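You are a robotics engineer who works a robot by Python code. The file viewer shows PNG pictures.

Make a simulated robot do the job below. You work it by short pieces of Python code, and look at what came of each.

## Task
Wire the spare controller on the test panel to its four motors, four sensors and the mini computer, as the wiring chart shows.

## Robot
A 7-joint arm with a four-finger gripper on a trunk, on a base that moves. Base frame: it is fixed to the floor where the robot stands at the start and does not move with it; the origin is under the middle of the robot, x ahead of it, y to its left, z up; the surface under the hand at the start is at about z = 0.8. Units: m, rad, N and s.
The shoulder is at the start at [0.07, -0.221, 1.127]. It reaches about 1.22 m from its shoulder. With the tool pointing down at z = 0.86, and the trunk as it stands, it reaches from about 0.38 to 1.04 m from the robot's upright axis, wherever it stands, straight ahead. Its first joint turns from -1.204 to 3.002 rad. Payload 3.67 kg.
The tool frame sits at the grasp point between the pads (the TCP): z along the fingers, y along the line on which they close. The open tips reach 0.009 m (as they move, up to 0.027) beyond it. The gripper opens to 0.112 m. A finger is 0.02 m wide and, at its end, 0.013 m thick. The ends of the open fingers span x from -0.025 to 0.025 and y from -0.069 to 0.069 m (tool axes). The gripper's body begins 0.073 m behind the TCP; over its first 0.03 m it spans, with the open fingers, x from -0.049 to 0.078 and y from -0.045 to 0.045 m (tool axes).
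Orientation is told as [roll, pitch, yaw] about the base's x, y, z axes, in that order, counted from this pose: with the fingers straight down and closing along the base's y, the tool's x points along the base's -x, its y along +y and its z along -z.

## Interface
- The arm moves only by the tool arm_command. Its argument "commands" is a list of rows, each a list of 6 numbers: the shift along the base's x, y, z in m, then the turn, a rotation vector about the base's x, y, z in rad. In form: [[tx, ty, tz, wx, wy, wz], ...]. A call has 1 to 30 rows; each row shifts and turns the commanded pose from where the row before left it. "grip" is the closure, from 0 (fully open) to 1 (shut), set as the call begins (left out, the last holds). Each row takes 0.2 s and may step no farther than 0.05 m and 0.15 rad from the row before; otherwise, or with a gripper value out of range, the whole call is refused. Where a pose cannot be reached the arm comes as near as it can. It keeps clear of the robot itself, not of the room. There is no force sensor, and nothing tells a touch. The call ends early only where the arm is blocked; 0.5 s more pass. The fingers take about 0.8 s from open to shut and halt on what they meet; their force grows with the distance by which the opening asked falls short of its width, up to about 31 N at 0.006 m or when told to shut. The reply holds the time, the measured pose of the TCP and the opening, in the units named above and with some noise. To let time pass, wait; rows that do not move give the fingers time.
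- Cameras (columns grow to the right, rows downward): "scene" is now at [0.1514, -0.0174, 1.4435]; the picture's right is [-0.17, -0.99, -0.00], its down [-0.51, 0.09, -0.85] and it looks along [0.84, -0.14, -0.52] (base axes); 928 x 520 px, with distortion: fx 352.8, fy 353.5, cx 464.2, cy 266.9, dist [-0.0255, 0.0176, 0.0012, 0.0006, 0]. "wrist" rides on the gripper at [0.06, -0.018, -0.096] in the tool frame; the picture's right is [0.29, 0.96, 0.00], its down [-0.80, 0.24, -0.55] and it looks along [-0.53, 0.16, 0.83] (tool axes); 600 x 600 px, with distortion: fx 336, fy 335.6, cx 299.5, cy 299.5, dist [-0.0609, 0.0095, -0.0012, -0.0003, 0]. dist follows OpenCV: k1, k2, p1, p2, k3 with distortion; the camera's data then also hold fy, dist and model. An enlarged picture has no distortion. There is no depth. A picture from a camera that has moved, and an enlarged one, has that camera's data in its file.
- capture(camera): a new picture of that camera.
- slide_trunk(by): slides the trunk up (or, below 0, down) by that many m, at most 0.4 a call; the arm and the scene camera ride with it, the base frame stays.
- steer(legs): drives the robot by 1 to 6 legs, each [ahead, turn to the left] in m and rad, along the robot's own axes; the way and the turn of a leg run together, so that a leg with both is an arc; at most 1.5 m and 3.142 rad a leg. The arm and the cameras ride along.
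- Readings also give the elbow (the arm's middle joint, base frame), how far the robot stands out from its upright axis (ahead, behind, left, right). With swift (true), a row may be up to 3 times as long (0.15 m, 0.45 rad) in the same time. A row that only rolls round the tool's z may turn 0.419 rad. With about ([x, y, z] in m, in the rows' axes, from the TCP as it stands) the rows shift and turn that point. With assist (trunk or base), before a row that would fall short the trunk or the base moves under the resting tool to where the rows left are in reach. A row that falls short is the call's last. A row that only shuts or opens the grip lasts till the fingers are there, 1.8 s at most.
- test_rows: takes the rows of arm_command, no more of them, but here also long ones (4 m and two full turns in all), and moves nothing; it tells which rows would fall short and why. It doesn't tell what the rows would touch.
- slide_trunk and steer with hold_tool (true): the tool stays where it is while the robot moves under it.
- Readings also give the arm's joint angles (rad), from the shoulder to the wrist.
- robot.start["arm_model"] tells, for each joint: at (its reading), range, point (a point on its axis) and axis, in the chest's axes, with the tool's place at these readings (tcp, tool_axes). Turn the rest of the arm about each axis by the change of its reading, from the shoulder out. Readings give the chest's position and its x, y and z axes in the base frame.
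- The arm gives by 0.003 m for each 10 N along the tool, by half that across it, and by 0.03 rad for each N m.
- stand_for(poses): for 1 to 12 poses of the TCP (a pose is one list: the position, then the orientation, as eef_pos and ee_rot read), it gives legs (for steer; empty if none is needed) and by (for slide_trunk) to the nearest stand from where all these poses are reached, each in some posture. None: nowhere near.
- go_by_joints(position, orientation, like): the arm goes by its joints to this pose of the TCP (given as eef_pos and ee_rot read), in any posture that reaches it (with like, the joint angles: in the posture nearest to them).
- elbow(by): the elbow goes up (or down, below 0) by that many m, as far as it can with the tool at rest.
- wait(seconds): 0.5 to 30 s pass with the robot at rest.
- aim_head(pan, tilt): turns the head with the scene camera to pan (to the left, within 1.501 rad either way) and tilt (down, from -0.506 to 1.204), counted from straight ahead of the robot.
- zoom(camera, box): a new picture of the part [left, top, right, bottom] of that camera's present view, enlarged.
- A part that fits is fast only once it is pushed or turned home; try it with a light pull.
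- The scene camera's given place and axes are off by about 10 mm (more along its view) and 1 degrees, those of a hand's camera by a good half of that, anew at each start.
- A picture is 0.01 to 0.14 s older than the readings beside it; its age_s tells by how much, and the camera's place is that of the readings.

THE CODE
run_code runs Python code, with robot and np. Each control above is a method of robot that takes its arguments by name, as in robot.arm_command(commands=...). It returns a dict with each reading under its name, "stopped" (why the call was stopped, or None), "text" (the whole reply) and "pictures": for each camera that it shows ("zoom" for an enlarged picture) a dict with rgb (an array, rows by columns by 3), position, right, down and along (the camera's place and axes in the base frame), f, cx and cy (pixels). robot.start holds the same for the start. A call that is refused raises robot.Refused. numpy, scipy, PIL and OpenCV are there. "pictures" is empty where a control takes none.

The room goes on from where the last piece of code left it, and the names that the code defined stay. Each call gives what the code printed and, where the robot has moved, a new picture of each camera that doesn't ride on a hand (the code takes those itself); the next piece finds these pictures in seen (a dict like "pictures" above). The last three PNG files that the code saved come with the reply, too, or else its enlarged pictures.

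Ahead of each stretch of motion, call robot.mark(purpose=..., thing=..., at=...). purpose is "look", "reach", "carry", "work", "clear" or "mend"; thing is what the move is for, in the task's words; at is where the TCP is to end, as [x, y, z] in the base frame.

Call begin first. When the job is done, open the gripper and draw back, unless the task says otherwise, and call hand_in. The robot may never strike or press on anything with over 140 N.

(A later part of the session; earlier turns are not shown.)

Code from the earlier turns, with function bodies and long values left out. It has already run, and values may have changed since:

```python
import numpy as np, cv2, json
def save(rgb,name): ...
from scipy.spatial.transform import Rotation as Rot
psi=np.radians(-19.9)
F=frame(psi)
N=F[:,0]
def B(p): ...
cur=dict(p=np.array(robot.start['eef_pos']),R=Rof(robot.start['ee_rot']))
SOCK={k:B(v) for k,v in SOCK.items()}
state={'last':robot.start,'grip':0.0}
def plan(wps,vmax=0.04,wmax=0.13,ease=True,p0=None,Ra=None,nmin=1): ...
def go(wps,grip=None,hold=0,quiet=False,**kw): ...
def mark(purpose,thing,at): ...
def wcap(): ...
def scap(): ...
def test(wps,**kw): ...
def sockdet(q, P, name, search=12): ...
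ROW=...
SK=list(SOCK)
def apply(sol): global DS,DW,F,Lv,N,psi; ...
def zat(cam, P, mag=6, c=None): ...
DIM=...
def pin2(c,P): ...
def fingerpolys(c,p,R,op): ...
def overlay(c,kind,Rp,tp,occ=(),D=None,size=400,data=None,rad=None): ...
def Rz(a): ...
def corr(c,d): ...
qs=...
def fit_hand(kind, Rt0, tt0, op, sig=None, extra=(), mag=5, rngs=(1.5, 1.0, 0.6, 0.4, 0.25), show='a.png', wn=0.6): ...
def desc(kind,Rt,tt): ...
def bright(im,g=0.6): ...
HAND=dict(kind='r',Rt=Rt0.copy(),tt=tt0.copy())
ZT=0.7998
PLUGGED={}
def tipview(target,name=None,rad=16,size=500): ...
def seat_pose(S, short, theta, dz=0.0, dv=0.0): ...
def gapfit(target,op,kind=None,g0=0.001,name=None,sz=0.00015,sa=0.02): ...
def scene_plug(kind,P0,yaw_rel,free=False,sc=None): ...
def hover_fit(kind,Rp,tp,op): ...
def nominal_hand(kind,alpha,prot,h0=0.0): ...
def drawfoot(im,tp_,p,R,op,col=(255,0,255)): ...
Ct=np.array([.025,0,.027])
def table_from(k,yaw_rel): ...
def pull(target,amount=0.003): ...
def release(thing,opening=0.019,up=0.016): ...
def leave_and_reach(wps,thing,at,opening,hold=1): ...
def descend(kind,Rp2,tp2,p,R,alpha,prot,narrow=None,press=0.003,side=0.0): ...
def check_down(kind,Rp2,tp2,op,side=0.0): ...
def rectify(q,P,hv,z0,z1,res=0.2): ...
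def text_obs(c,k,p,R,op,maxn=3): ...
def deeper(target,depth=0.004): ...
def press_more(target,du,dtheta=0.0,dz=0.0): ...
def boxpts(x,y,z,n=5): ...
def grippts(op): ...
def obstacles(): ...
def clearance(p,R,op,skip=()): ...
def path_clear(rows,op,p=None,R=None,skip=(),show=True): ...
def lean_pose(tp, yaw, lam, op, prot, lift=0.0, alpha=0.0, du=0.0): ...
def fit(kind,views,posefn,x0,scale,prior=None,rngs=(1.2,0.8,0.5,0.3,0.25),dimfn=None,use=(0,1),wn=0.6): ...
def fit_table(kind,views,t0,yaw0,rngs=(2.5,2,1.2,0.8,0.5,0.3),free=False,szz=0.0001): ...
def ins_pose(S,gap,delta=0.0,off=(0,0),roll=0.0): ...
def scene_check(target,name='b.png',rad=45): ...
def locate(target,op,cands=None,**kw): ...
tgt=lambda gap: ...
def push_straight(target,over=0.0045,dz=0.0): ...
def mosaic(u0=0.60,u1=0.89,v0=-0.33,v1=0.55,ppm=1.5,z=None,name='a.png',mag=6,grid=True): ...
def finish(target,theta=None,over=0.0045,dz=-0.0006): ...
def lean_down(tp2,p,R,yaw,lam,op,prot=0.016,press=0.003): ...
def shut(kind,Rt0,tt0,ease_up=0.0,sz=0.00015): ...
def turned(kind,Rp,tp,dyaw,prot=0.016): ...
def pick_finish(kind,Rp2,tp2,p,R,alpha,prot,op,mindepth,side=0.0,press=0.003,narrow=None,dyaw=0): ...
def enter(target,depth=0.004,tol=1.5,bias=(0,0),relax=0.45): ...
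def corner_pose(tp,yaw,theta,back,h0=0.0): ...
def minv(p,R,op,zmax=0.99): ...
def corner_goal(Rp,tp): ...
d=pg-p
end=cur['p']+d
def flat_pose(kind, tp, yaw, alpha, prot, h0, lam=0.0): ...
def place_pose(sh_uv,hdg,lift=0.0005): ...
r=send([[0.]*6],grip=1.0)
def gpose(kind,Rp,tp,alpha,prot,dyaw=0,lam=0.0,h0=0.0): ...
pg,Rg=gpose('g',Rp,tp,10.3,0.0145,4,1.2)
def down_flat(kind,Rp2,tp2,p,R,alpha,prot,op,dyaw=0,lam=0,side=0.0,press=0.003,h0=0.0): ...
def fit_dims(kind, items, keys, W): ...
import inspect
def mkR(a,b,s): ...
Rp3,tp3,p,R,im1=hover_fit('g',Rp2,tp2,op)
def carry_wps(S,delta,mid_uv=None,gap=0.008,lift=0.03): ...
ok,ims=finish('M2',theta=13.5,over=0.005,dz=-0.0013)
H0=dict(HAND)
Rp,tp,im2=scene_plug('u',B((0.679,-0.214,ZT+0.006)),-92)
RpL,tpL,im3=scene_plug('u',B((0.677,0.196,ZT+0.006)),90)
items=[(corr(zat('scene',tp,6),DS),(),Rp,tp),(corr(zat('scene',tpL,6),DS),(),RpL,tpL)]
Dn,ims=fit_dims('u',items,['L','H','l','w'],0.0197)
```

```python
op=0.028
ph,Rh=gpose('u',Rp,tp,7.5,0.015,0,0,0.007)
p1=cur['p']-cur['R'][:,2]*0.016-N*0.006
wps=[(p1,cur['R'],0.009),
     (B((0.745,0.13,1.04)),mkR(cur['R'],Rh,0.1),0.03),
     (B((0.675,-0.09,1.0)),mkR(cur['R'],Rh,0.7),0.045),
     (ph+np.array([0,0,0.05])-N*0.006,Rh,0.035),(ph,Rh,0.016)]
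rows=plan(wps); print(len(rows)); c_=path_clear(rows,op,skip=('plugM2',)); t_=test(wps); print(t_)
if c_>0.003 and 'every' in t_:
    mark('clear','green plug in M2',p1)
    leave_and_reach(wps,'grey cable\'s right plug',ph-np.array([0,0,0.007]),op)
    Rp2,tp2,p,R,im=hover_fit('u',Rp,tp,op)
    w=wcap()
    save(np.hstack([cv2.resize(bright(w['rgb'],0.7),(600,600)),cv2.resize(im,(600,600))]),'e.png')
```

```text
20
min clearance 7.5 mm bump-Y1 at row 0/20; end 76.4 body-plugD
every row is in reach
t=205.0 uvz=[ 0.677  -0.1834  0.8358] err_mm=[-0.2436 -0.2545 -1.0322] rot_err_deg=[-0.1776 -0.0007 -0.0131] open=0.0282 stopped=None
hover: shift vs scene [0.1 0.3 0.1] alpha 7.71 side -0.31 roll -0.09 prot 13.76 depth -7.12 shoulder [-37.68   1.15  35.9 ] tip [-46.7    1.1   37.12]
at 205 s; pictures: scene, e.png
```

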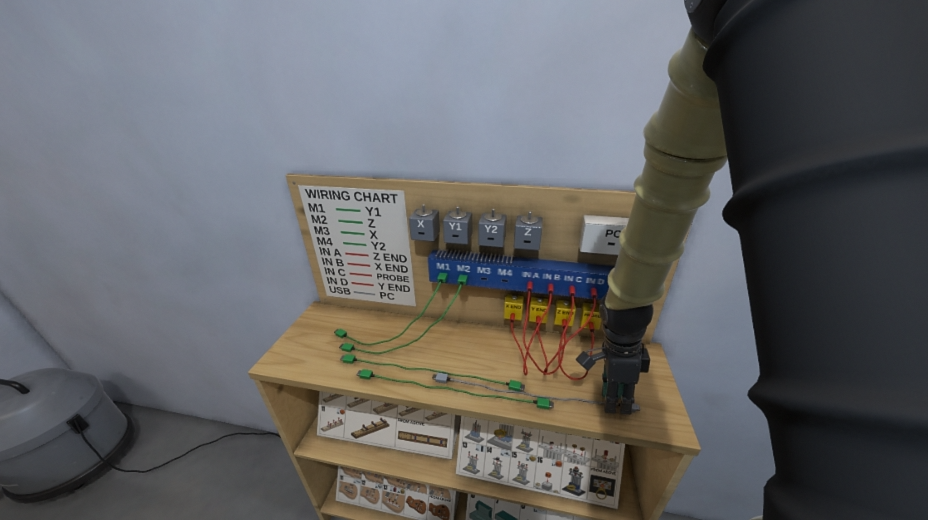

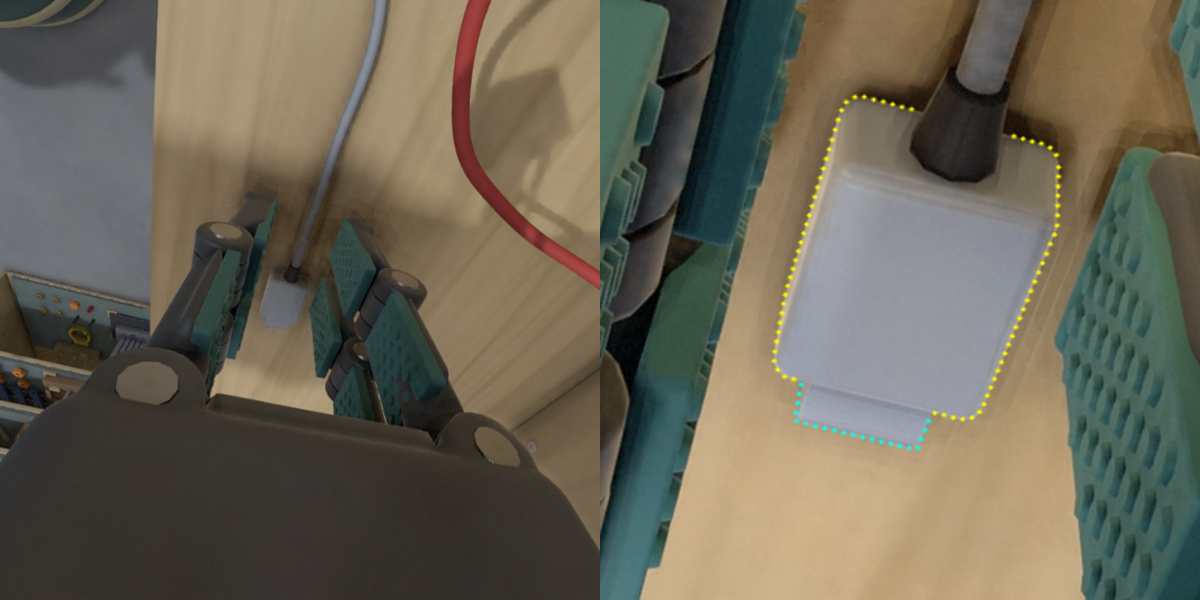

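```python
q=corr(zat('wrist',tp2,6),DW); occ=fingerpolys(q,p,R,op)
Dn,ims=fit_dims('u',[(q,occ,Rp2,tp2)],['l','w'],0.0197)
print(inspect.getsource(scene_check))
qs=zat('scene',B((0.83,0.2,0.98)),6); save(np.hstack([cv2.resize(ims[0],(520,520)),bright(qs['rgb'],0.8)]),'b.png')
pg,Rg=gpose('u',Rp2,tp2,7.5,0.0147); d=pg-p; d[2]=0
end=cur['p']+d; end[2]=pg[2]-0.002
r=go([(end,cur['R'],0.004)],hold=1,ease=False)
Rp3,tp3,p,R,im1=hover_fit('u',Rp2,tp2,op)
print('corner by eef',(np.array(r['eef_pos'])+R@Ct)[2]-ZT,'by cam',(p+R@Ct)[2]-ZT)
save(im1,'e.png')
```

```text
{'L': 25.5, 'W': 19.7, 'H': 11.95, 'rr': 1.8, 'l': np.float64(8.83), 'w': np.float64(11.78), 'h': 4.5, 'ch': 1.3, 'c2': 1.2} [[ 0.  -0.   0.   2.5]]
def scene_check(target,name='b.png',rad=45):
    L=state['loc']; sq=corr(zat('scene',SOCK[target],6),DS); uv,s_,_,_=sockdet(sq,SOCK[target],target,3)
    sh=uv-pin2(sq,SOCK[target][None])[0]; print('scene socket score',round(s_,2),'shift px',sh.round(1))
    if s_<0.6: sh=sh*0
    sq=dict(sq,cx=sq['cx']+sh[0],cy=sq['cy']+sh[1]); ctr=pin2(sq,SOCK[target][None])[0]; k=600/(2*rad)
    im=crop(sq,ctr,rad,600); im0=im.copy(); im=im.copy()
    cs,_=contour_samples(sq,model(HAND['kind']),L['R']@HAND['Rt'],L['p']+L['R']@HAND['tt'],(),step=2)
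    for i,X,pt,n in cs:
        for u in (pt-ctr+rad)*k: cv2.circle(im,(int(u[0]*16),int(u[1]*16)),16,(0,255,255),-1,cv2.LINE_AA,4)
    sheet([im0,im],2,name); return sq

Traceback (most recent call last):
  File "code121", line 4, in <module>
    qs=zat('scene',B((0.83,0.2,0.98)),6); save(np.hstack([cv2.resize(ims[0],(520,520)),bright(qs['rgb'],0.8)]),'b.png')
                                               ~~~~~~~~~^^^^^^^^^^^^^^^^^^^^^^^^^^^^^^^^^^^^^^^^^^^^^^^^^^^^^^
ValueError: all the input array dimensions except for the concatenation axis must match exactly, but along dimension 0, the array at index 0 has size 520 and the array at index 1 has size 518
at 205 s; pictures: 1274_zoom.png, 1276_zoom.png
```

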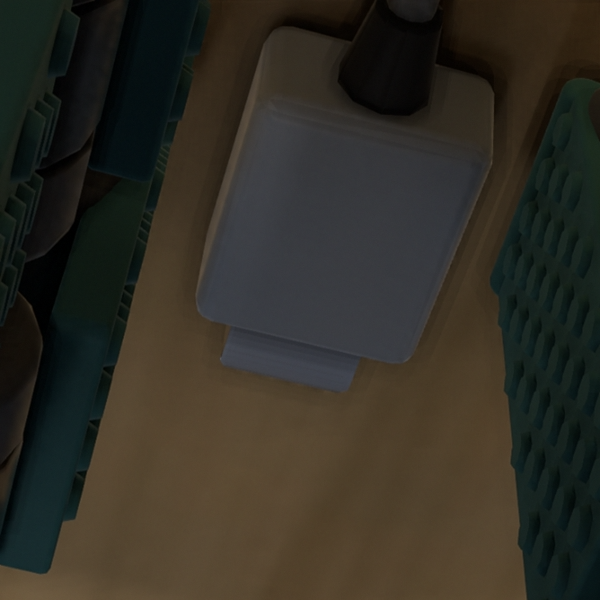

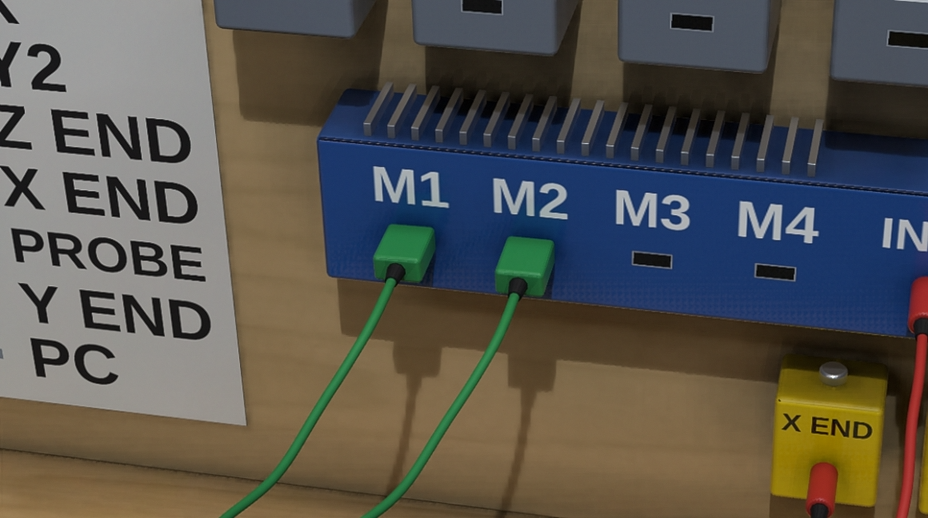

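```python
DIM['u'].update(l=0.0089,w=0.0119)
def down2(kind,Rp2,tp2,p,R,alpha,prot,op,press=0.002,h0=0.0,lam=0.0,dyaw=0):
    pe=np.array(state['last']['eef_pos'])
    pg,Rg=gpose(kind,Rp2,tp2,alpha,prot,dyaw,lam,h0); d=pg-p; d[2]=0
    dR=Rot.from_matrix(Rg@R.T).as_rotvec(); Rn=Rg@R.T@cur['R'] if np.linalg.norm(dR)>0.025 else cur['R']
    end=cur['p']+d; end[2]=pg[2]-press
    r=go([(end,Rn,0.004)],hold=1,ease=False,wmax=0.06)
    Rp3,tp3,p,R,im1=hover_fit(kind,Rp2,tp2,op)
    he=(np.array(r['eef_pos'])+R@Ct)[2]-ZT; hc=(p+R@Ct)[2]-ZT
    Rt,tt,x,sd,info=fit_hand(kind,R.T@Rp3,R.T@(tp3-p),op,sig=[.005,.003,.003,.004,.004,.05],mag=6,rngs=(0.8,0.5,0.3,0.25))
    print(f'corner by eef {he*1000:.1f} by cam {hc*1000:.1f} | free',desc(kind,Rt,tt))
    return R.T@Rp3,R.T@(tp3-p),he,hc,im1
Rt0,tt0,he,hc,im1=down2('u',Rp2,tp2,p,R,7.5,0.0147,op)
ims=[im1]
if min(he,hc)<0.0016:
    Rn,tn=nominal_hand('u',np.degrees(np.arctan2(Rt0[2,0],-Rt0[0,0])),(tt0-np.array([-.025,0,.027]))@Rt0[:,0],0.0008)
    print('nominal',desc('u',Rn,tn)); ims.append(shut('u',Rn,tn))
save(np.hstack(ims),'e.png')
```

```text
t=205.9 uvz=[ 0.6783 -0.1819  0.8307] err_mm=[-0.1815  0.3495  2.8678] rot_err_deg=[-0.1772 -0.1142  0.002 ] open=0.0282 stopped=None
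hover: shift vs scene [0.7 0.9 0. ] alpha 7.75 side -0.31 roll 0.04 prot 15.84 depth -1.29 shoulder [-40.52  -0.09  30.41] tip [-49.34  -0.14  31.61]
corner by eef 0.8 by cam 0.7 | free alpha 8.10 side -0.14 roll 0.08 prot 15.67 depth -1.06 shoulder [-40.37  -0.09  30.26] tip [-49.18  -0.12  31.51]
nominal alpha 7.75 side 0.00 roll 0.00 prot 15.84 depth -1.57 shoulder [-40.48   0.    30.69] tip [-49.3    0.    31.89]
t=206.7 uvz=[ 0.6775 -0.181   0.8307] err_mm=[-1.0486  1.191   2.8678] rot_err_deg=[-0.0055 -0.0568  0.109 ] open=0.0201 stopped=None
held: alpha 7.28 side -0.82 roll 0.00 prot 17.02 depth -1.50 shoulder [-41.69  -0.5   30.64] tip [-50.51  -0.63  31.77]
at 207 s; pictures: scene, e.png
```

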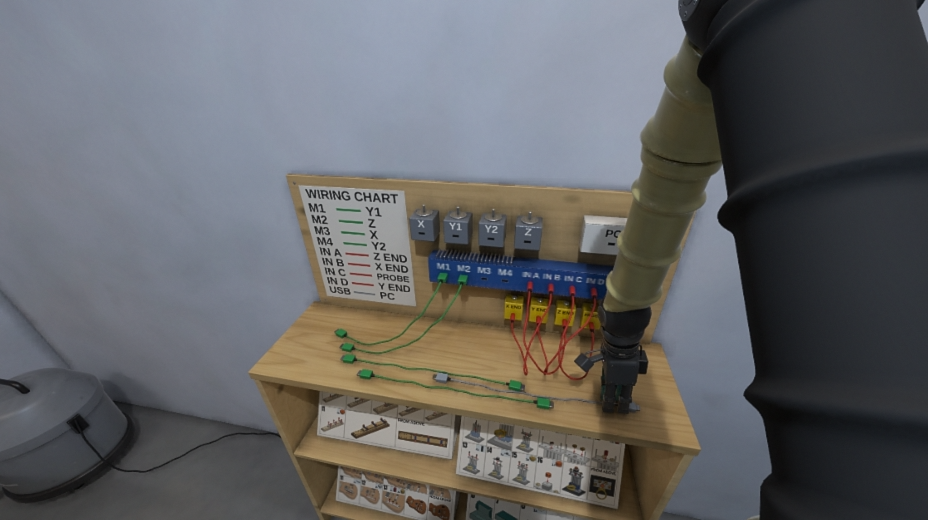

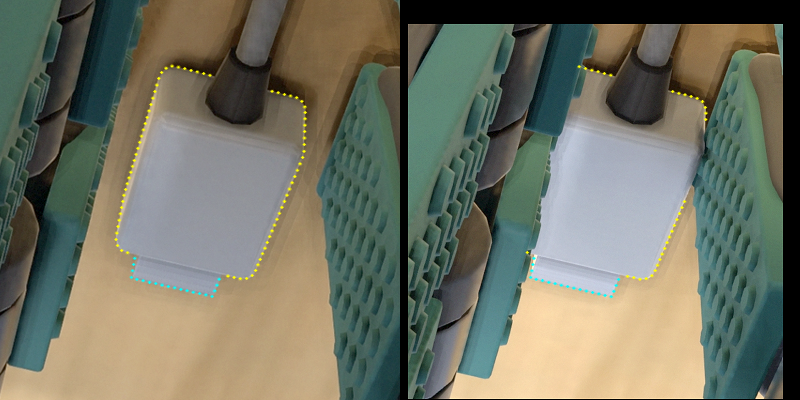

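```python
sc=scap(); C0=corr(sc,DS)['position']; cw=corr(w,DW)
def ray(c,px):
    K=np.array([[c['f'],0,c['cx']],[0,c.get('fy',c['f']),c['cy']],[0,0,1]]); d=np.array(c.get('dist',[0,0,0,0,0]),float)
    n=cv2.undistortPoints(np.array([[px]],float),K,d)[0,0]; v=np.array(c['right'])*n[0]+np.array(c['down'])*n[1]+np.array(c['along']); return np.array(c['position']),v/np.linalg.norm(v)
def tri(r1,r2):
    A=np.c_[r1[1],-r2[1]]; t=np.linalg.lstsq(A,r2[0]-r1[0],rcond=None)[0]; a=r1[0]+t[0]*r1[1]; b=r2[0]+t[1]*r2[1]; return (a+b)/2,np.linalg.norm(a-b)
for uv in ((0.733,-0.105),(0.736,-0.118),(0.738,-0.09)):
    d=B((uv[0],uv[1],ZT))-C0; rs=(C0,d/np.linalg.norm(d))
    best=min([(tri(ray(cw,px),rs)[1],px,tri(ray(cw,px),rs)[0]@F) for px in ((478,5),(468,40),(462,80),(462,120),(468,160),(485,190),(520,228))],key=lambda t:t[0]); print(best)
S=SOCK['USB']
for th in (7.3,8,9): print(th,clearance(*seat_pose(S,0,th),0.02))
```

```text
(np.float64(0.0016896348265061907), (468, 40), array([ 0.6913, -0.0968,  0.8445]))
(np.float64(0.0026314521096093553), (462, 120), array([ 0.7035, -0.1117,  0.8345]))
(np.float64(0.011225032334979124), (478, 5), array([ 0.6928, -0.0866,  0.8442]))
7.3 (np.float64(0.00444174737667935), 'bump', 'PC')
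8 (np.float64(0.005855590480050132), 'bump', 'PC')
9 (np.float64(0.00787852558161073), 'bump', 'PC')
at 207 s; pictures: none, as the robot has not moved
```

```python
pi_,Ri=ins_pose(S,0.008,1.0); pa=pi_-N*0.022; a=cur['p']@F; b=pa@F; print(a,b)
wps=[(cur['p']+np.array([0,0,0.03])-N*0.004,mkR(cur['R'],Ri,0.03),0.018),
     (B((0.668,-0.19,0.95)),mkR(cur['R'],Ri,0.55),0.03),(pa,Ri,0.025),(pi_,Ri,0.01)]
rows=plan(wps); print(len(rows)); c_=path_clear(rows,0.02); t_=test(wps); print(t_)
if c_>0.003 and 'every' in t_:
    mark('carry','grey plug to USB',pi_)
    go(wps,hold=1)
    locate('USB',HAND['op'])
    save(cv2.resize(tipview('USB'),(500,500)),'e.png')
```

```text
[ 0.6785 -0.1822  0.8278] [ 0.7589 -0.1794  1.0053]
17
min clearance 21.7 mm fingers-plugD at row 15/17; end 21.9 fingers-plugD
every row is in reach
t=210.6 uvz=[ 0.783  -0.1774  1.004 ] err_mm=[ 2.196   1.95   -1.3314] rot_err_deg=[ 0.1304 -0.1981 -0.0748] open=0.0201 stopped=None
locate USB: used a a a b b b usb usb usb (max res 0.4) | tip rel [-7.3   2.5   0.77] up/left/roll [1.23 0.01 0.22] | vs cmd [0.6  2.4  0.54]
at 211 s; pictures: scene, e.png
```

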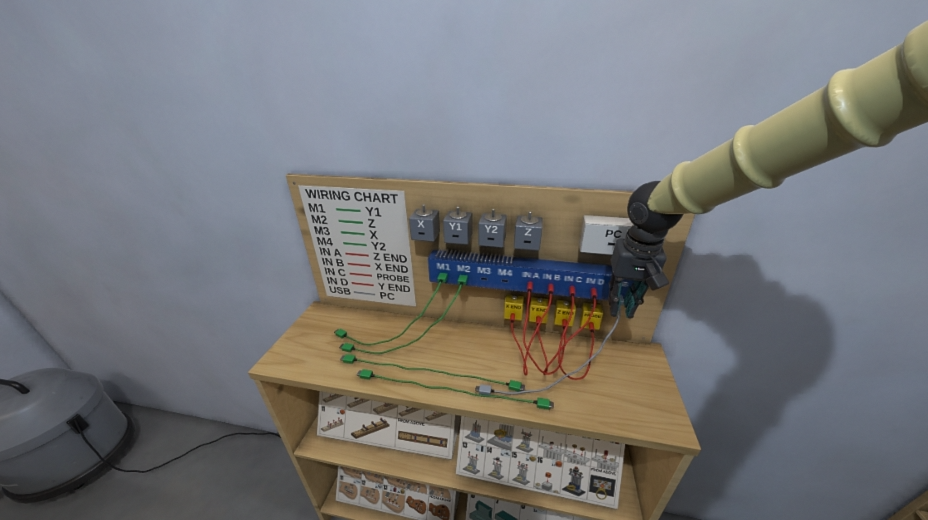

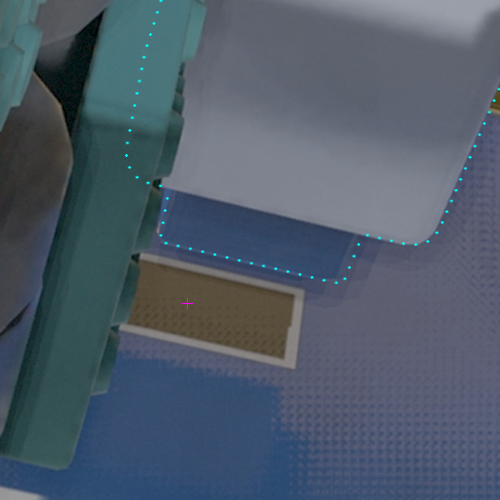

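```python
mark('work','grey plug into USB',cur['p']+N*0.022)
ok,im=enter('USB',0.005)
print(ok, state['last']['opening'])
g,im2=gapfit('USB',HAND['op'],g0=0.006)
save(np.hstack([im,im2]),'e.png')
```

```text
locate USB: used a a a b b b usb usb usb (max res 0.3) | tip rel [-3.47  0.74  0.49] up/left/roll [ 1.13 -0.04  0.22] | vs cmd [0.17 2.29 1.29]
locate USB: used a a a b b b c c c usb usb usb (max res 0.5) | tip rel [ 2.34  0.17 -0.71] up/left/roll [ 0.99 -0.01  0.13] | vs cmd [-2.43  2.47  0.71]
False 0.0201
gap USB: 6.70 mm  v,z [0.05 0.05] rot [ 1.2 -1.5 -0.1] sd 0.25 | hand: alpha 6.75 side -0.91 roll -1.07 prot 16.89 depth -0.74 shoulder [-41.68  -0.62  29.72] tip [-50.51  -0.76  30.77]
at 213 s; pictures: scene, e.png
```

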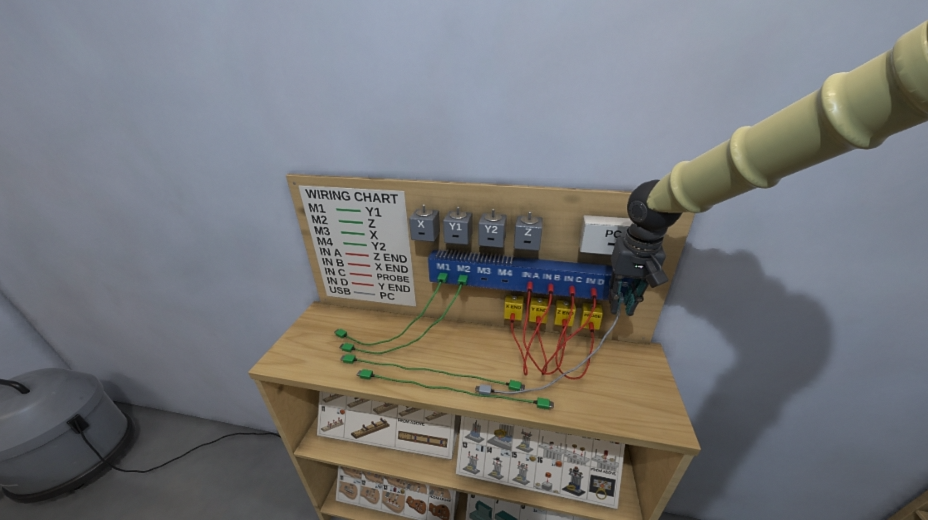

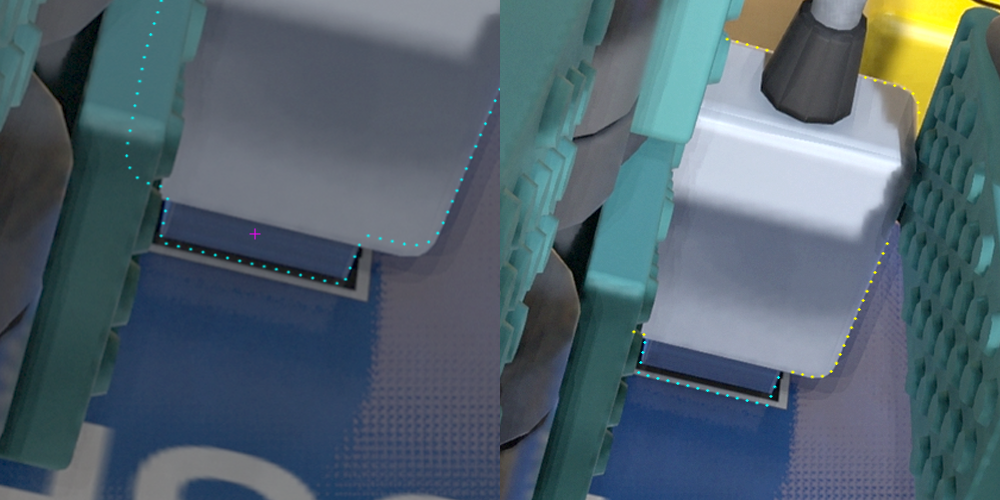

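```python
ok,ims=finish('USB',theta=8.4,over=0.005,dz=-0.0005)
print(ok,state['last']['opening'])
save(np.hstack(ims),'e.png')
```

```text
t=214.0 uvz=[ 0.7978 -0.18    1.0041] err_mm=[-7.3167  1.4839 -0.4927] rot_err_deg=[0.4712 0.9038 0.258 ] open=0.0201 stopped=None
locate USB: used a a a b b b c c c usb usb usb (max res 0.5) | tip rel [ 8.26 -0.43 -0.39] up/left/roll [ 0.2  -0.52  0.37] | vs cmd [-7.68  2.02  1.1 ]
gap USB: 0.55 mm  v,z [0.02 0.04] rot [ 0.7 -1.4  0.2] sd 0.24 | hand: alpha 6.12 side -0.11 roll -0.31 prot 17.08 depth -1.38 shoulder [-41.84  -0.12  30.2 ] tip [-50.68  -0.14  31.15]
t=215.3 uvz=[ 0.7983 -0.1799  1.0049] err_mm=[3.8245 1.6665 0.3073] rot_err_deg=[ 0.5292 -0.2428  0.0994] open=0.0201 stopped=None
locate USB: used a a a b b b c c c usb usb usb (max res 0.4) | tip rel [ 7.79 -0.52 -0.1 ] up/left/roll [ 1.41 -0.66  0.34] | vs cmd [2.02 2.09 0.25]
gap USB: 1.09 mm  v,z [0.   0.05] rot [ 0.5 -1.6  0.5] sd 0.25 | hand: alpha 7.08 side 0.30 roll -0.19 prot 17.03 depth -1.19 shoulder [-41.75  -0.08  30.28] tip [-50.59  -0.03  31.38]
False 0.0201
at 215 s; pictures: scene, e.png
```

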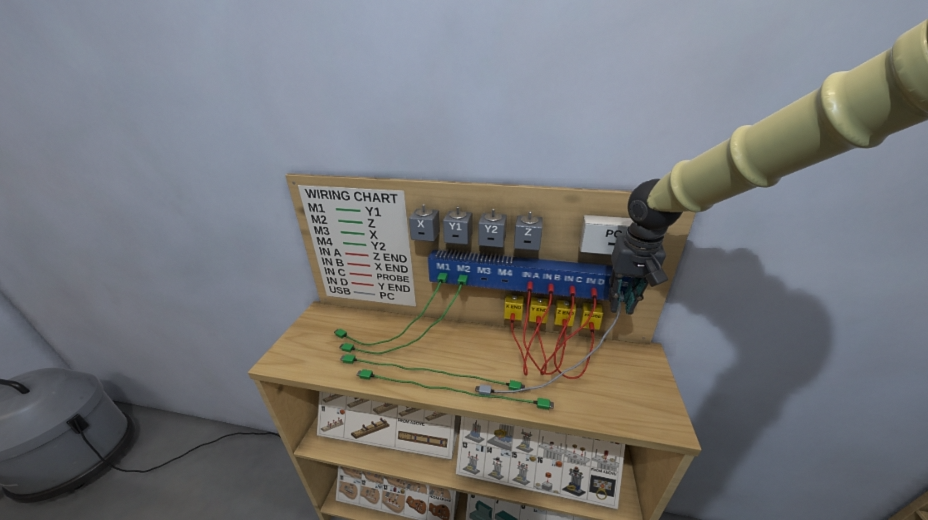

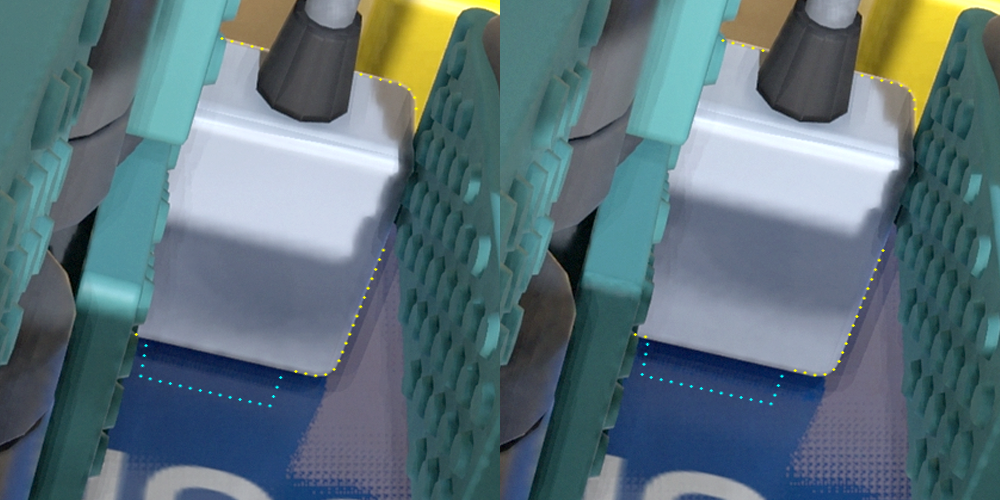

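```python
go([(cur['p']+N*0.003,cur['R'],0.003)],hold=1,ease=False)
locate('USB',HAND['op'],usetarget=False); g,im=gapfit('USB',HAND['op'])
save(im,'e.png')
```

```text
t=216.0 uvz=[ 0.7984 -0.1799  1.0051] err_mm=[0.9541 1.6099 0.5073] rot_err_deg=[ 0.2461 -0.1279  0.2858] open=0.0201 stopped=None
locate USB: used a a a b b b c c c usb usb usb (max res 0.4) | tip rel [ 7.34 -0.65  0.13] up/left/roll [ 1.1  -0.46  0.32] | vs cmd [-1.31  1.77  0.77]
gap USB: 1.25 mm  v,z [-0.07  0.04] rot [ 0.6 -1.6  0.6] sd 0.25 | hand: alpha 6.77 side 0.25 roll -0.28 prot 17.31 depth -1.58 shoulder [-42.01   0.01  30.61] tip [-50.84   0.05  31.66]
at 216 s; pictures: scene, e.png
```

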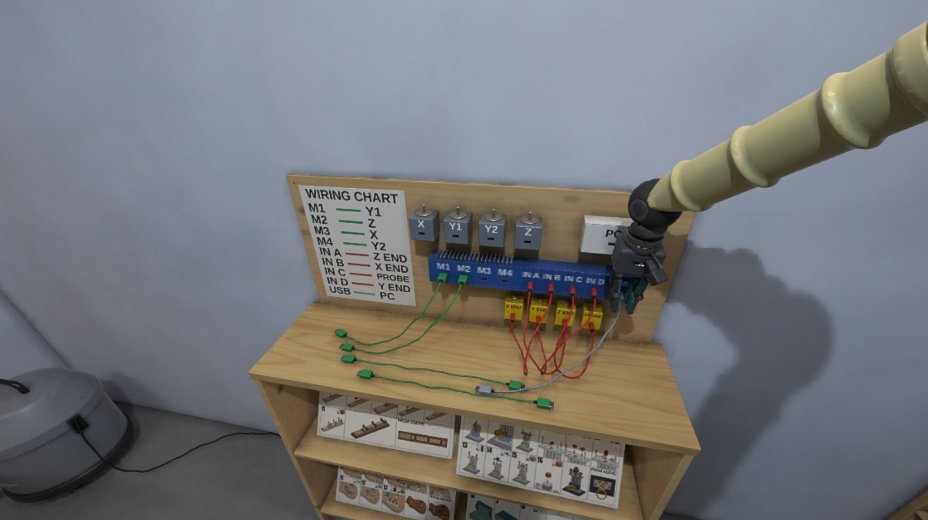

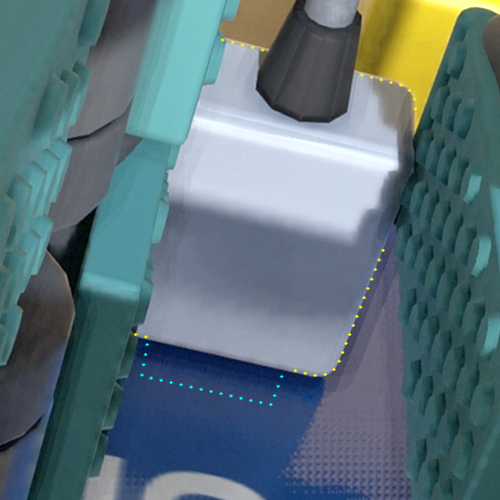

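```python
mark('work','grey plug in USB, press home',cur['p'])
g,im=press_more('USB',0.0092)
print(state['last']['text'][:120])
save(im,'e.png')
```

```text
locate USB: used a a a b b b c c c usb usb usb (max res 0.4) | tip rel [ 9.3  -0.54  0.67] up/left/roll [ 0.3  -0.61  0.06] | vs cmd [-8.2   2.13  2.08]
gap USB: -0.08 mm  v,z [0.02 0.05] rot [ 0.1 -1.3 -0.1] sd 0.23 | hand: alpha 6.30 side -0.32 roll -0.01 prot 16.65 depth -2.36 shoulder [-41.29  -0.04  31.17] tip [-50.14  -0.09  32.15]
t: 217.9
eef_pos: [0.6785, -0.4594, 1.0063]
ee_rot: [0.002, -0.133, -0.371]
opening: 0.0201
joint angles: [2.742, 0.565,
at 218 s; pictures: scene, e.png
```

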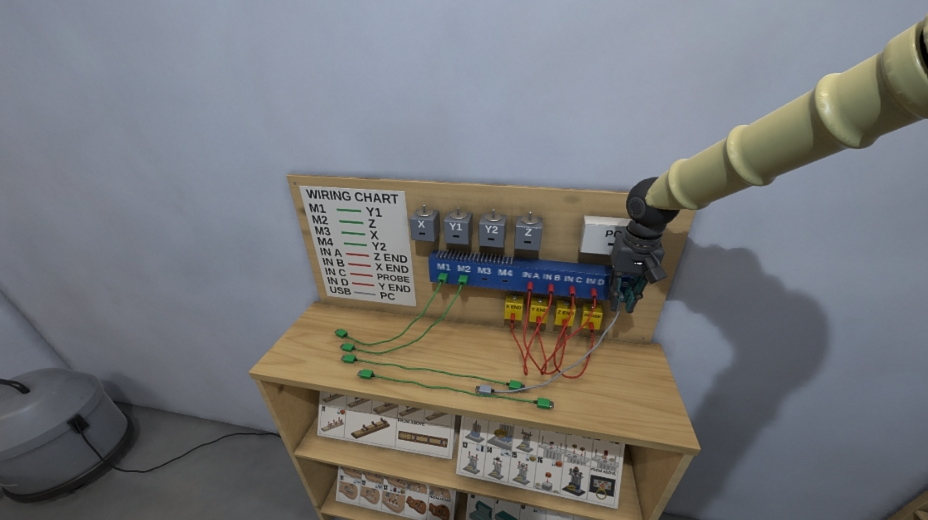

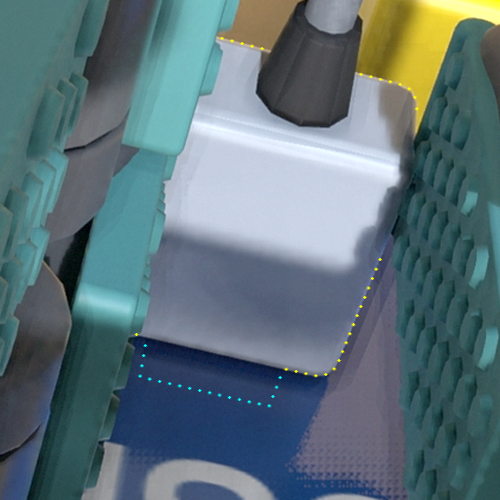

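```python
g,im2=pull('USB',0.003)
save(np.hstack([im,im2]),'e.png')
```

```text
t=219.2 uvz=[ 0.7984 -0.1795  1.0047] err_mm=[2.9941 2.0553 0.1073] rot_err_deg=[ 0.2467 -0.4718  0.2292] open=0.0201 stopped=None
locate USB: used a a a b b b c c c usb usb usb (max res 0.5) | tip rel [ 9.2  -0.55  0.86] up/left/roll [ 1.71 -0.59  0.1 ] | vs cmd [2.3  2.09 0.92]
gap USB: 0.30 mm  v,z [-0.01  0.05] rot [ 0.6 -1.4  0. ] sd 0.25 | hand: alpha 7.54 side -0.21 roll -0.48 prot 16.41 depth -1.96 shoulder [-41.01  -0.05  31.09] tip [-49.83  -0.08  32.26]
at 219 s; pictures: scene, e.png
```

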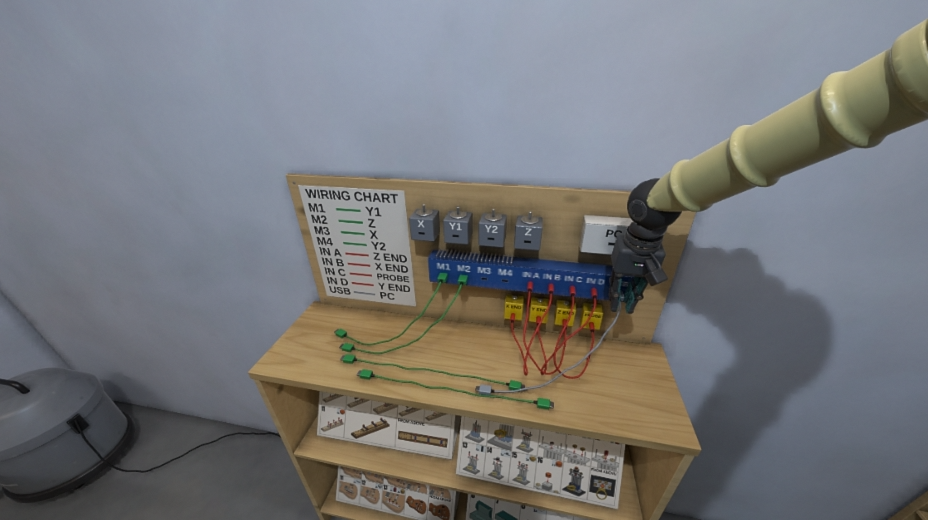

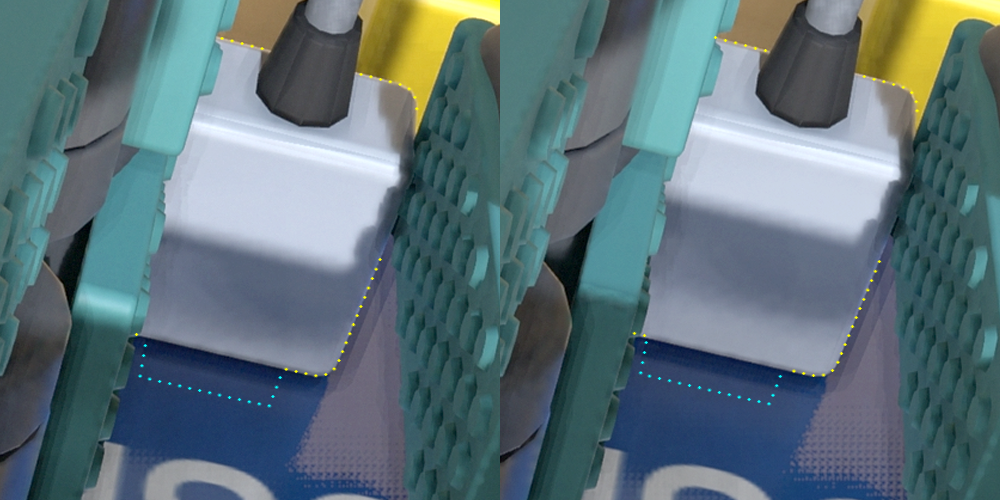

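```python
PLUGGED['USB']='uR'
print(SK.keys() if hasattr(SK,'keys') else SK, ROW)
```

```text
['X', 'Y1', 'Y2', 'Z', 'M1', 'M2', 'M3', 'M4', 'A', 'B', 'C', 'D', 'USB', 'XE', 'YE', 'ZE', 'PR', 'PC'] {'X': 0, 'Y1': 0, 'Y2': 0, 'Z': 0, 'M1': 1, 'M2': 1, 'M3': 1, 'M4': 1, 'A': 1, 'B': 1, 'C': 1, 'D': 1, 'USB': 1, 'XE': 2, 'YE': 2, 'ZE': 2, 'PR': 2, 'PC': 3}
at 219 s; pictures: none, as the robot has not moved
```

```python
print({k:(SOCK[k]@F*1000).round(2) for k in('M1','M2','M3','M4','USB','X','Y1','Y2','Z','PC')})
def scene_gaps(targets,refs,ctr,n=3,kind='g'):
    out=[]
    for it in range(n):
        q=corr(zat('scene',ctr,6),DS); sh=[]
        for k in refs:
            uv,s_,_,_=sockdet(q,SOCK[k],k,3); sh.append(uv-pin2(q,SOCK[k][None])[0])
        shm=np.mean(sh,0); q=dict(q,cx=q['cx']+shm[0],cy=q['cy']+shm[1]); row=[]; ims=[]
        for k in targets:
            S=SOCK[k]; posefn=lambda x:(F@Rot.from_rotvec(x[3:]).as_matrix(),S+F@x[:3])
            x0=np.zeros(6); sig=np.array([.005,.0004,.0001,.01,.02,.02])
            x,sd,data=fit(kind,[(q,())],posefn,x0,np.r_[[.001]*3,[.03]*3],prior=lambda y:(y-x0)/sig,rngs=(1.5,1,0.8,0.6),use=(0,))
            row.append(np.r_[-x[0]*1000,x[1]*1000,np.degrees(x[4])]); ims.append(overlay(dict(q,rgb=bright(q['rgb'],0.7)),kind,*posefn(x),(),size=400,rad=25))
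        print(np.round(sh,1).tolist(),np.round(row,2).tolist())
    return np.hstack(ims)
save(scene_gaps(['M1','M2'],['M3','M4'],SOCK['M2']),'e.png')
im,tp_=mosaic(0.60,0.89,-0.30,0.58,1.5,name='a.png')
```

```text
{'M1': array([843.42, 225.8 , 981.17]), 'M2': array([843.42, 175.86, 981.17]), 'M3': array([843.42, 125.79, 981.17]), 'M4': array([843.42,  75.79, 981.17]), 'USB': array([ 843.42, -179.24,  981.17]), 'X': array([ 828.92,  269.89, 1097.45]), 'Y1': array([ 828.92,  190.12, 1097.45]), 'Y2': array([ 828.92,  110.43, 1097.45]), 'Z': array([ 828.92,   30.74, 1097.45]), 'PC': array([ 840.42, -143.42, 1102.57])}
[[0.2, 0.0], [-0.0, 0.0]] [[0.17, 0.07, 0.01], [1.02, -0.27, -0.57]]
[[0.2, 0.0], [-0.0, 0.0]] [[0.2, 0.07, 0.01], [0.97, -0.27, -0.57]]
[[0.2, 0.0], [-0.0, 0.0]] [[0.2, 0.06, -0.02], [1.02, -0.28, -0.56]]
at 219 s; pictures: e.png, a.png
```

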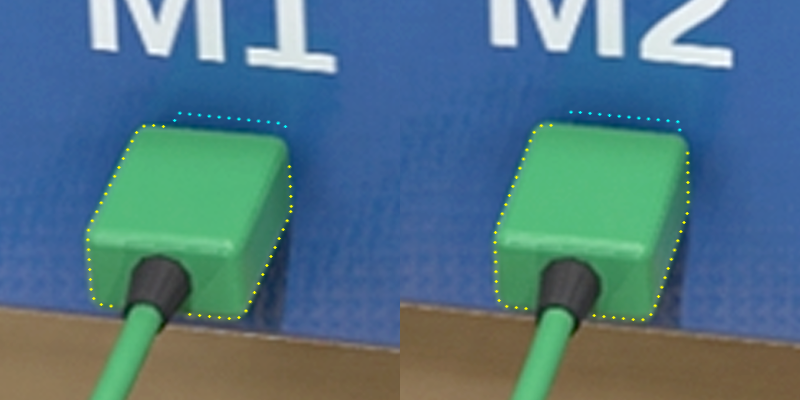

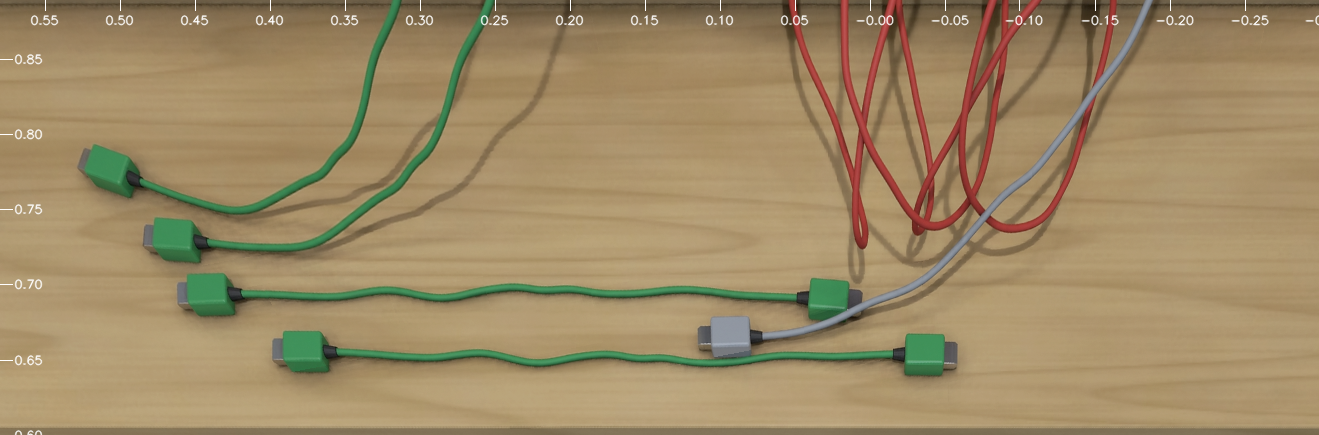

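```python
Rp,tp,im2=scene_plug('u',B((0.663,0.093,ZT+0.006)),90)
op=0.027
ph,Rh=gpose('u',Rp,tp,-1.5,0.009,0,0,0.013)
pg,Rg=gpose('u',Rp,tp,-1.5,0.009,0,0,0.006)
imm,tp_=mosaic(0.61,0.76,-0.06,0.2,4,name=None,z=ZT+0.004); drawfoot(imm,tp_,pg,Rg,op); save(imm,'a.png'); save(im2,'b.png')
H0=dict(HAND)
for al,pr in ((0,0.009),(-1.5,0.009),(-1.5,0.012),(2,0.009)):
    Rt,tt=nominal_hand('u',al,pr,0.006 if al<0 else 0.0048); HAND.update(kind='u',Rt=Rt,tt=tt)
    print(al,pr,desc('u',Rt,tt),[(k,np.round(clearance(*seat_pose(SOCK[k],0,al),0.02)[0]*1000,1),clearance(*seat_pose(SOCK[k],0,al),0.02)[1:]) for k in ('PC','X','Z')])
HAND.update(H0)
```

```text
plug shoulder [0.6609 0.1053 0.8058] yaw 93.4
0 0.009 alpha 0.00 side 0.00 roll 0.00 prot 9.00 depth 1.17 shoulder [-34.     0.    25.82] tip [-42.9    0.    25.82] [('PC', np.float64(9.0), ('fingers', 'PC')), ('X', np.float64(9.0), ('fingers', 'X')), ('Z', np.float64(9.0), ('fingers', 'Z'))]
-1.5 0.009 alpha -1.50 side 0.00 roll 0.00 prot 9.00 depth 1.28 shoulder [-33.96   0.    25.48] tip [-42.86   0.    25.25] [('PC', np.float64(7.8), ('fingers', 'PC')), ('X', np.float64(8.1), ('fingers', 'X')), ('Z', np.float64(8.1), ('fingers', 'Z'))]
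-1.5 0.012 alpha -1.50 side 0.00 roll 0.00 prot 12.00 depth 1.28 shoulder [-36.96   0.    25.4 ] tip [-45.86   0.    25.17] [('PC', np.float64(10.8), ('fingers', 'PC')), ('X', np.float64(11.1), ('fingers', 'X')), ('Z', np.float64(11.1), ('fingers', 'Z'))]
2 0.009 alpha 2.00 side 0.00 roll 0.00 prot 9.00 depth -0.57 shoulder [-33.97   0.    27.88] tip [-42.87   0.    28.19] [('PC', np.float64(9.0), ('fingers', 'PC')), ('X', np.float64(9.0), ('fingers', 'X')), ('Z', np.float64(9.0), ('fingers', 'Z'))]
at 219 s; pictures: a.png, b.png
```

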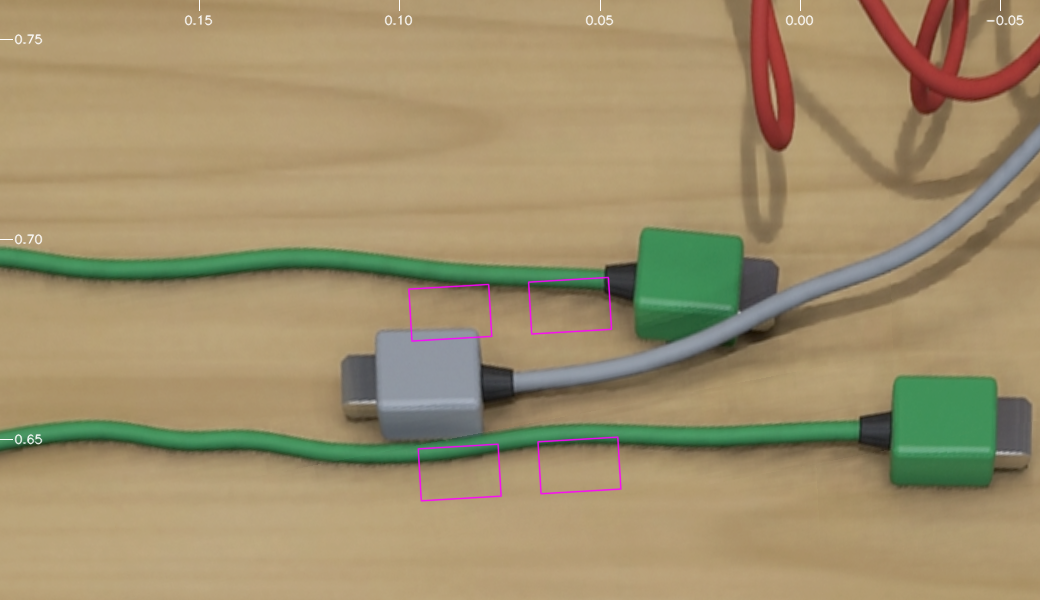

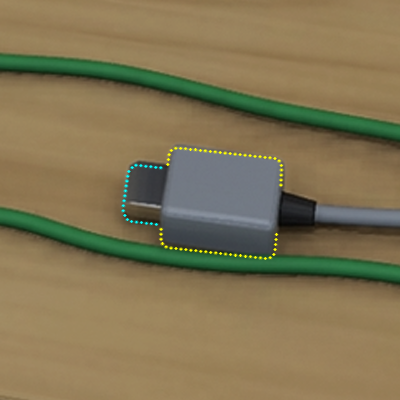

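```python
op=0.028
Rp=Rz(psi+np.radians(91)); tp=B((0.6625,0.1055,ZT+0.006))
ph,Rh=gpose('u',Rp,tp,-1.0,0.010,0,0,0.015)
p1=cur['p']-cur['R'][:,2]*0.018-N*0.005
wps=[(p1,cur['R'],0.009),
     (B((0.735,-0.15,1.04)),mkR(cur['R'],Rh,0.1),0.03),
     (B((0.655,0.01,0.99)),mkR(cur['R'],Rh,0.7),0.04),
     (ph+np.array([0,0,0.045])-N*0.006,Rh,0.035),(ph,Rh,0.016)]
rows=plan(wps); print(len(rows)); c_=path_clear(rows,op,skip=('plugUSB',)); t_=test(wps); print(t_)
if c_>0.003 and 'every' in t_:
    mark('clear','grey plug in USB',p1)
    leave_and_reach(wps,'grey cable\'s free plug',ph-np.array([0,0,0.009]),op)
    Rp2,tp2,p,R,im=hover_fit('u',Rp,tp,op)
    w=wcap()
    save(np.hstack([cv2.resize(bright(w['rgb'],0.7),(600,600)),cv2.resize(im,(600,600))]),'e.png')
```

```text
20
min clearance 9.2 mm bump-PC at row 0/20; end 93.1 body-plugA
every row is in reach
t=224.4 uvz=[0.6616 0.0732 0.841 ] err_mm=[-1.4623  2.2524 -0.3596] rot_err_deg=[-0.0313 -0.0005 -0.2   ] open=0.0278 stopped=None
hover: shift vs scene [-0.2 -1.   0.2] alpha -0.85 side -0.20 roll 0.01 prot 5.79 depth -6.92 shoulder [-30.89  -1.35  33.83] tip [-39.79  -1.38  33.7 ]
at 224 s; pictures: scene, e.png
```

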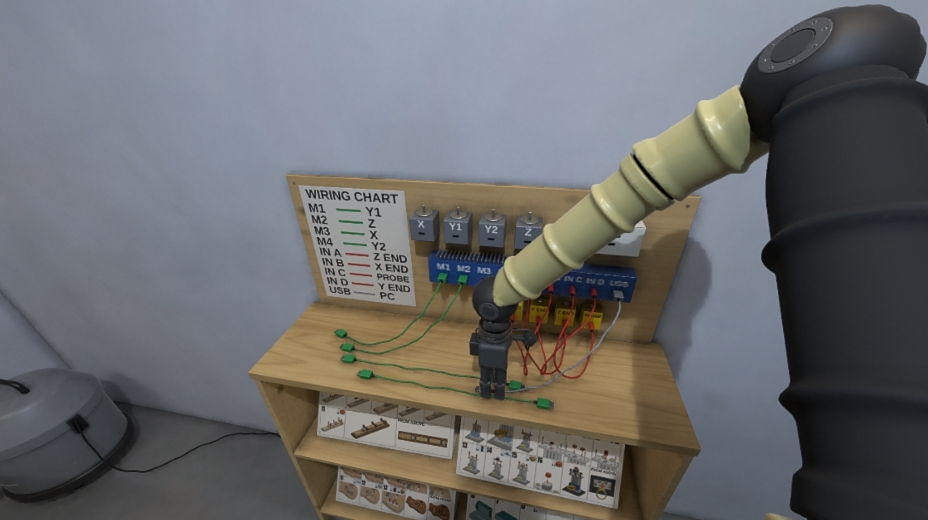

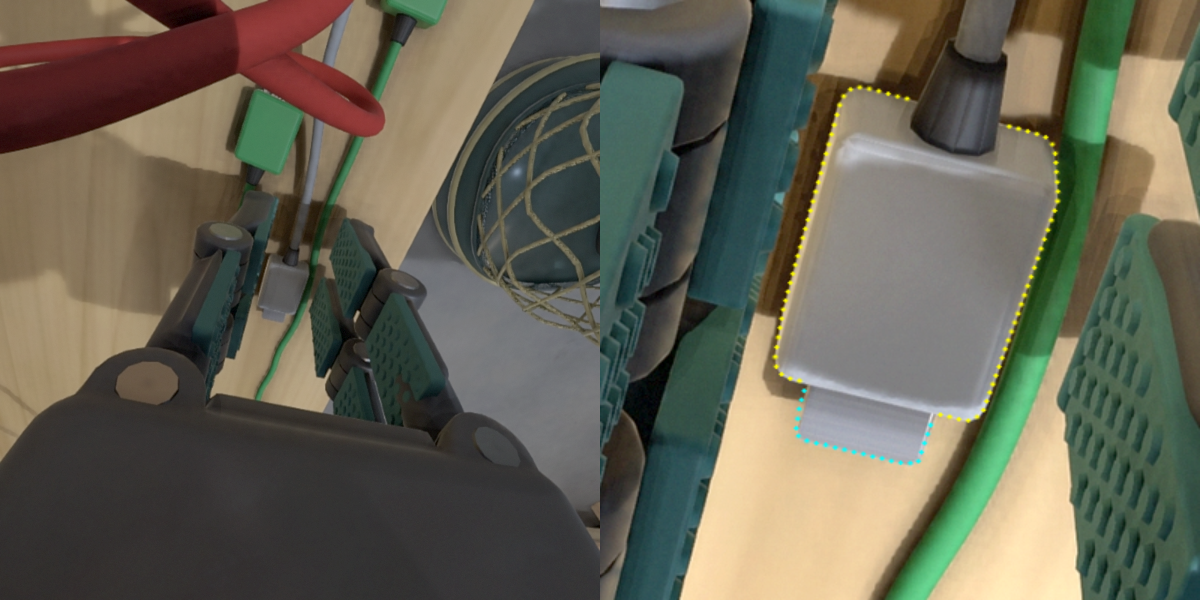

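```python
Rt0,tt0,he,hc,im1=down2('u',Rp2,tp2,p,R,-1.0,0.0095,op,press=0.0,h0=0.005)
w=wcap()
save(np.hstack([cv2.resize(bright(w['rgb'],0.7),(600,600)),cv2.resize(im1,(600,600))]),'e.png')
```

```text
t=225.8 uvz=[0.6652 0.0709 0.8338] err_mm=[0.7771 3.5511 2.4404] rot_err_deg=[-0.0876 -0.0588  0.0303] open=0.0278 stopped=None
hover: shift vs scene [-0.9 -2.2 -0.1] alpha -0.99 side 2.85 roll 0.08 prot 6.60 depth -0.75 shoulder [-31.53   1.89  27.64] tip [-40.41   2.33  27.49]
corner by eef 7.5 by cam 7.8 | free alpha -0.87 side 2.50 roll 0.17 prot 5.92 depth 0.54 shoulder [-30.84   1.7   26.38] tip [-39.73   2.09  26.24]
at 226 s; pictures: scene, e.png
```

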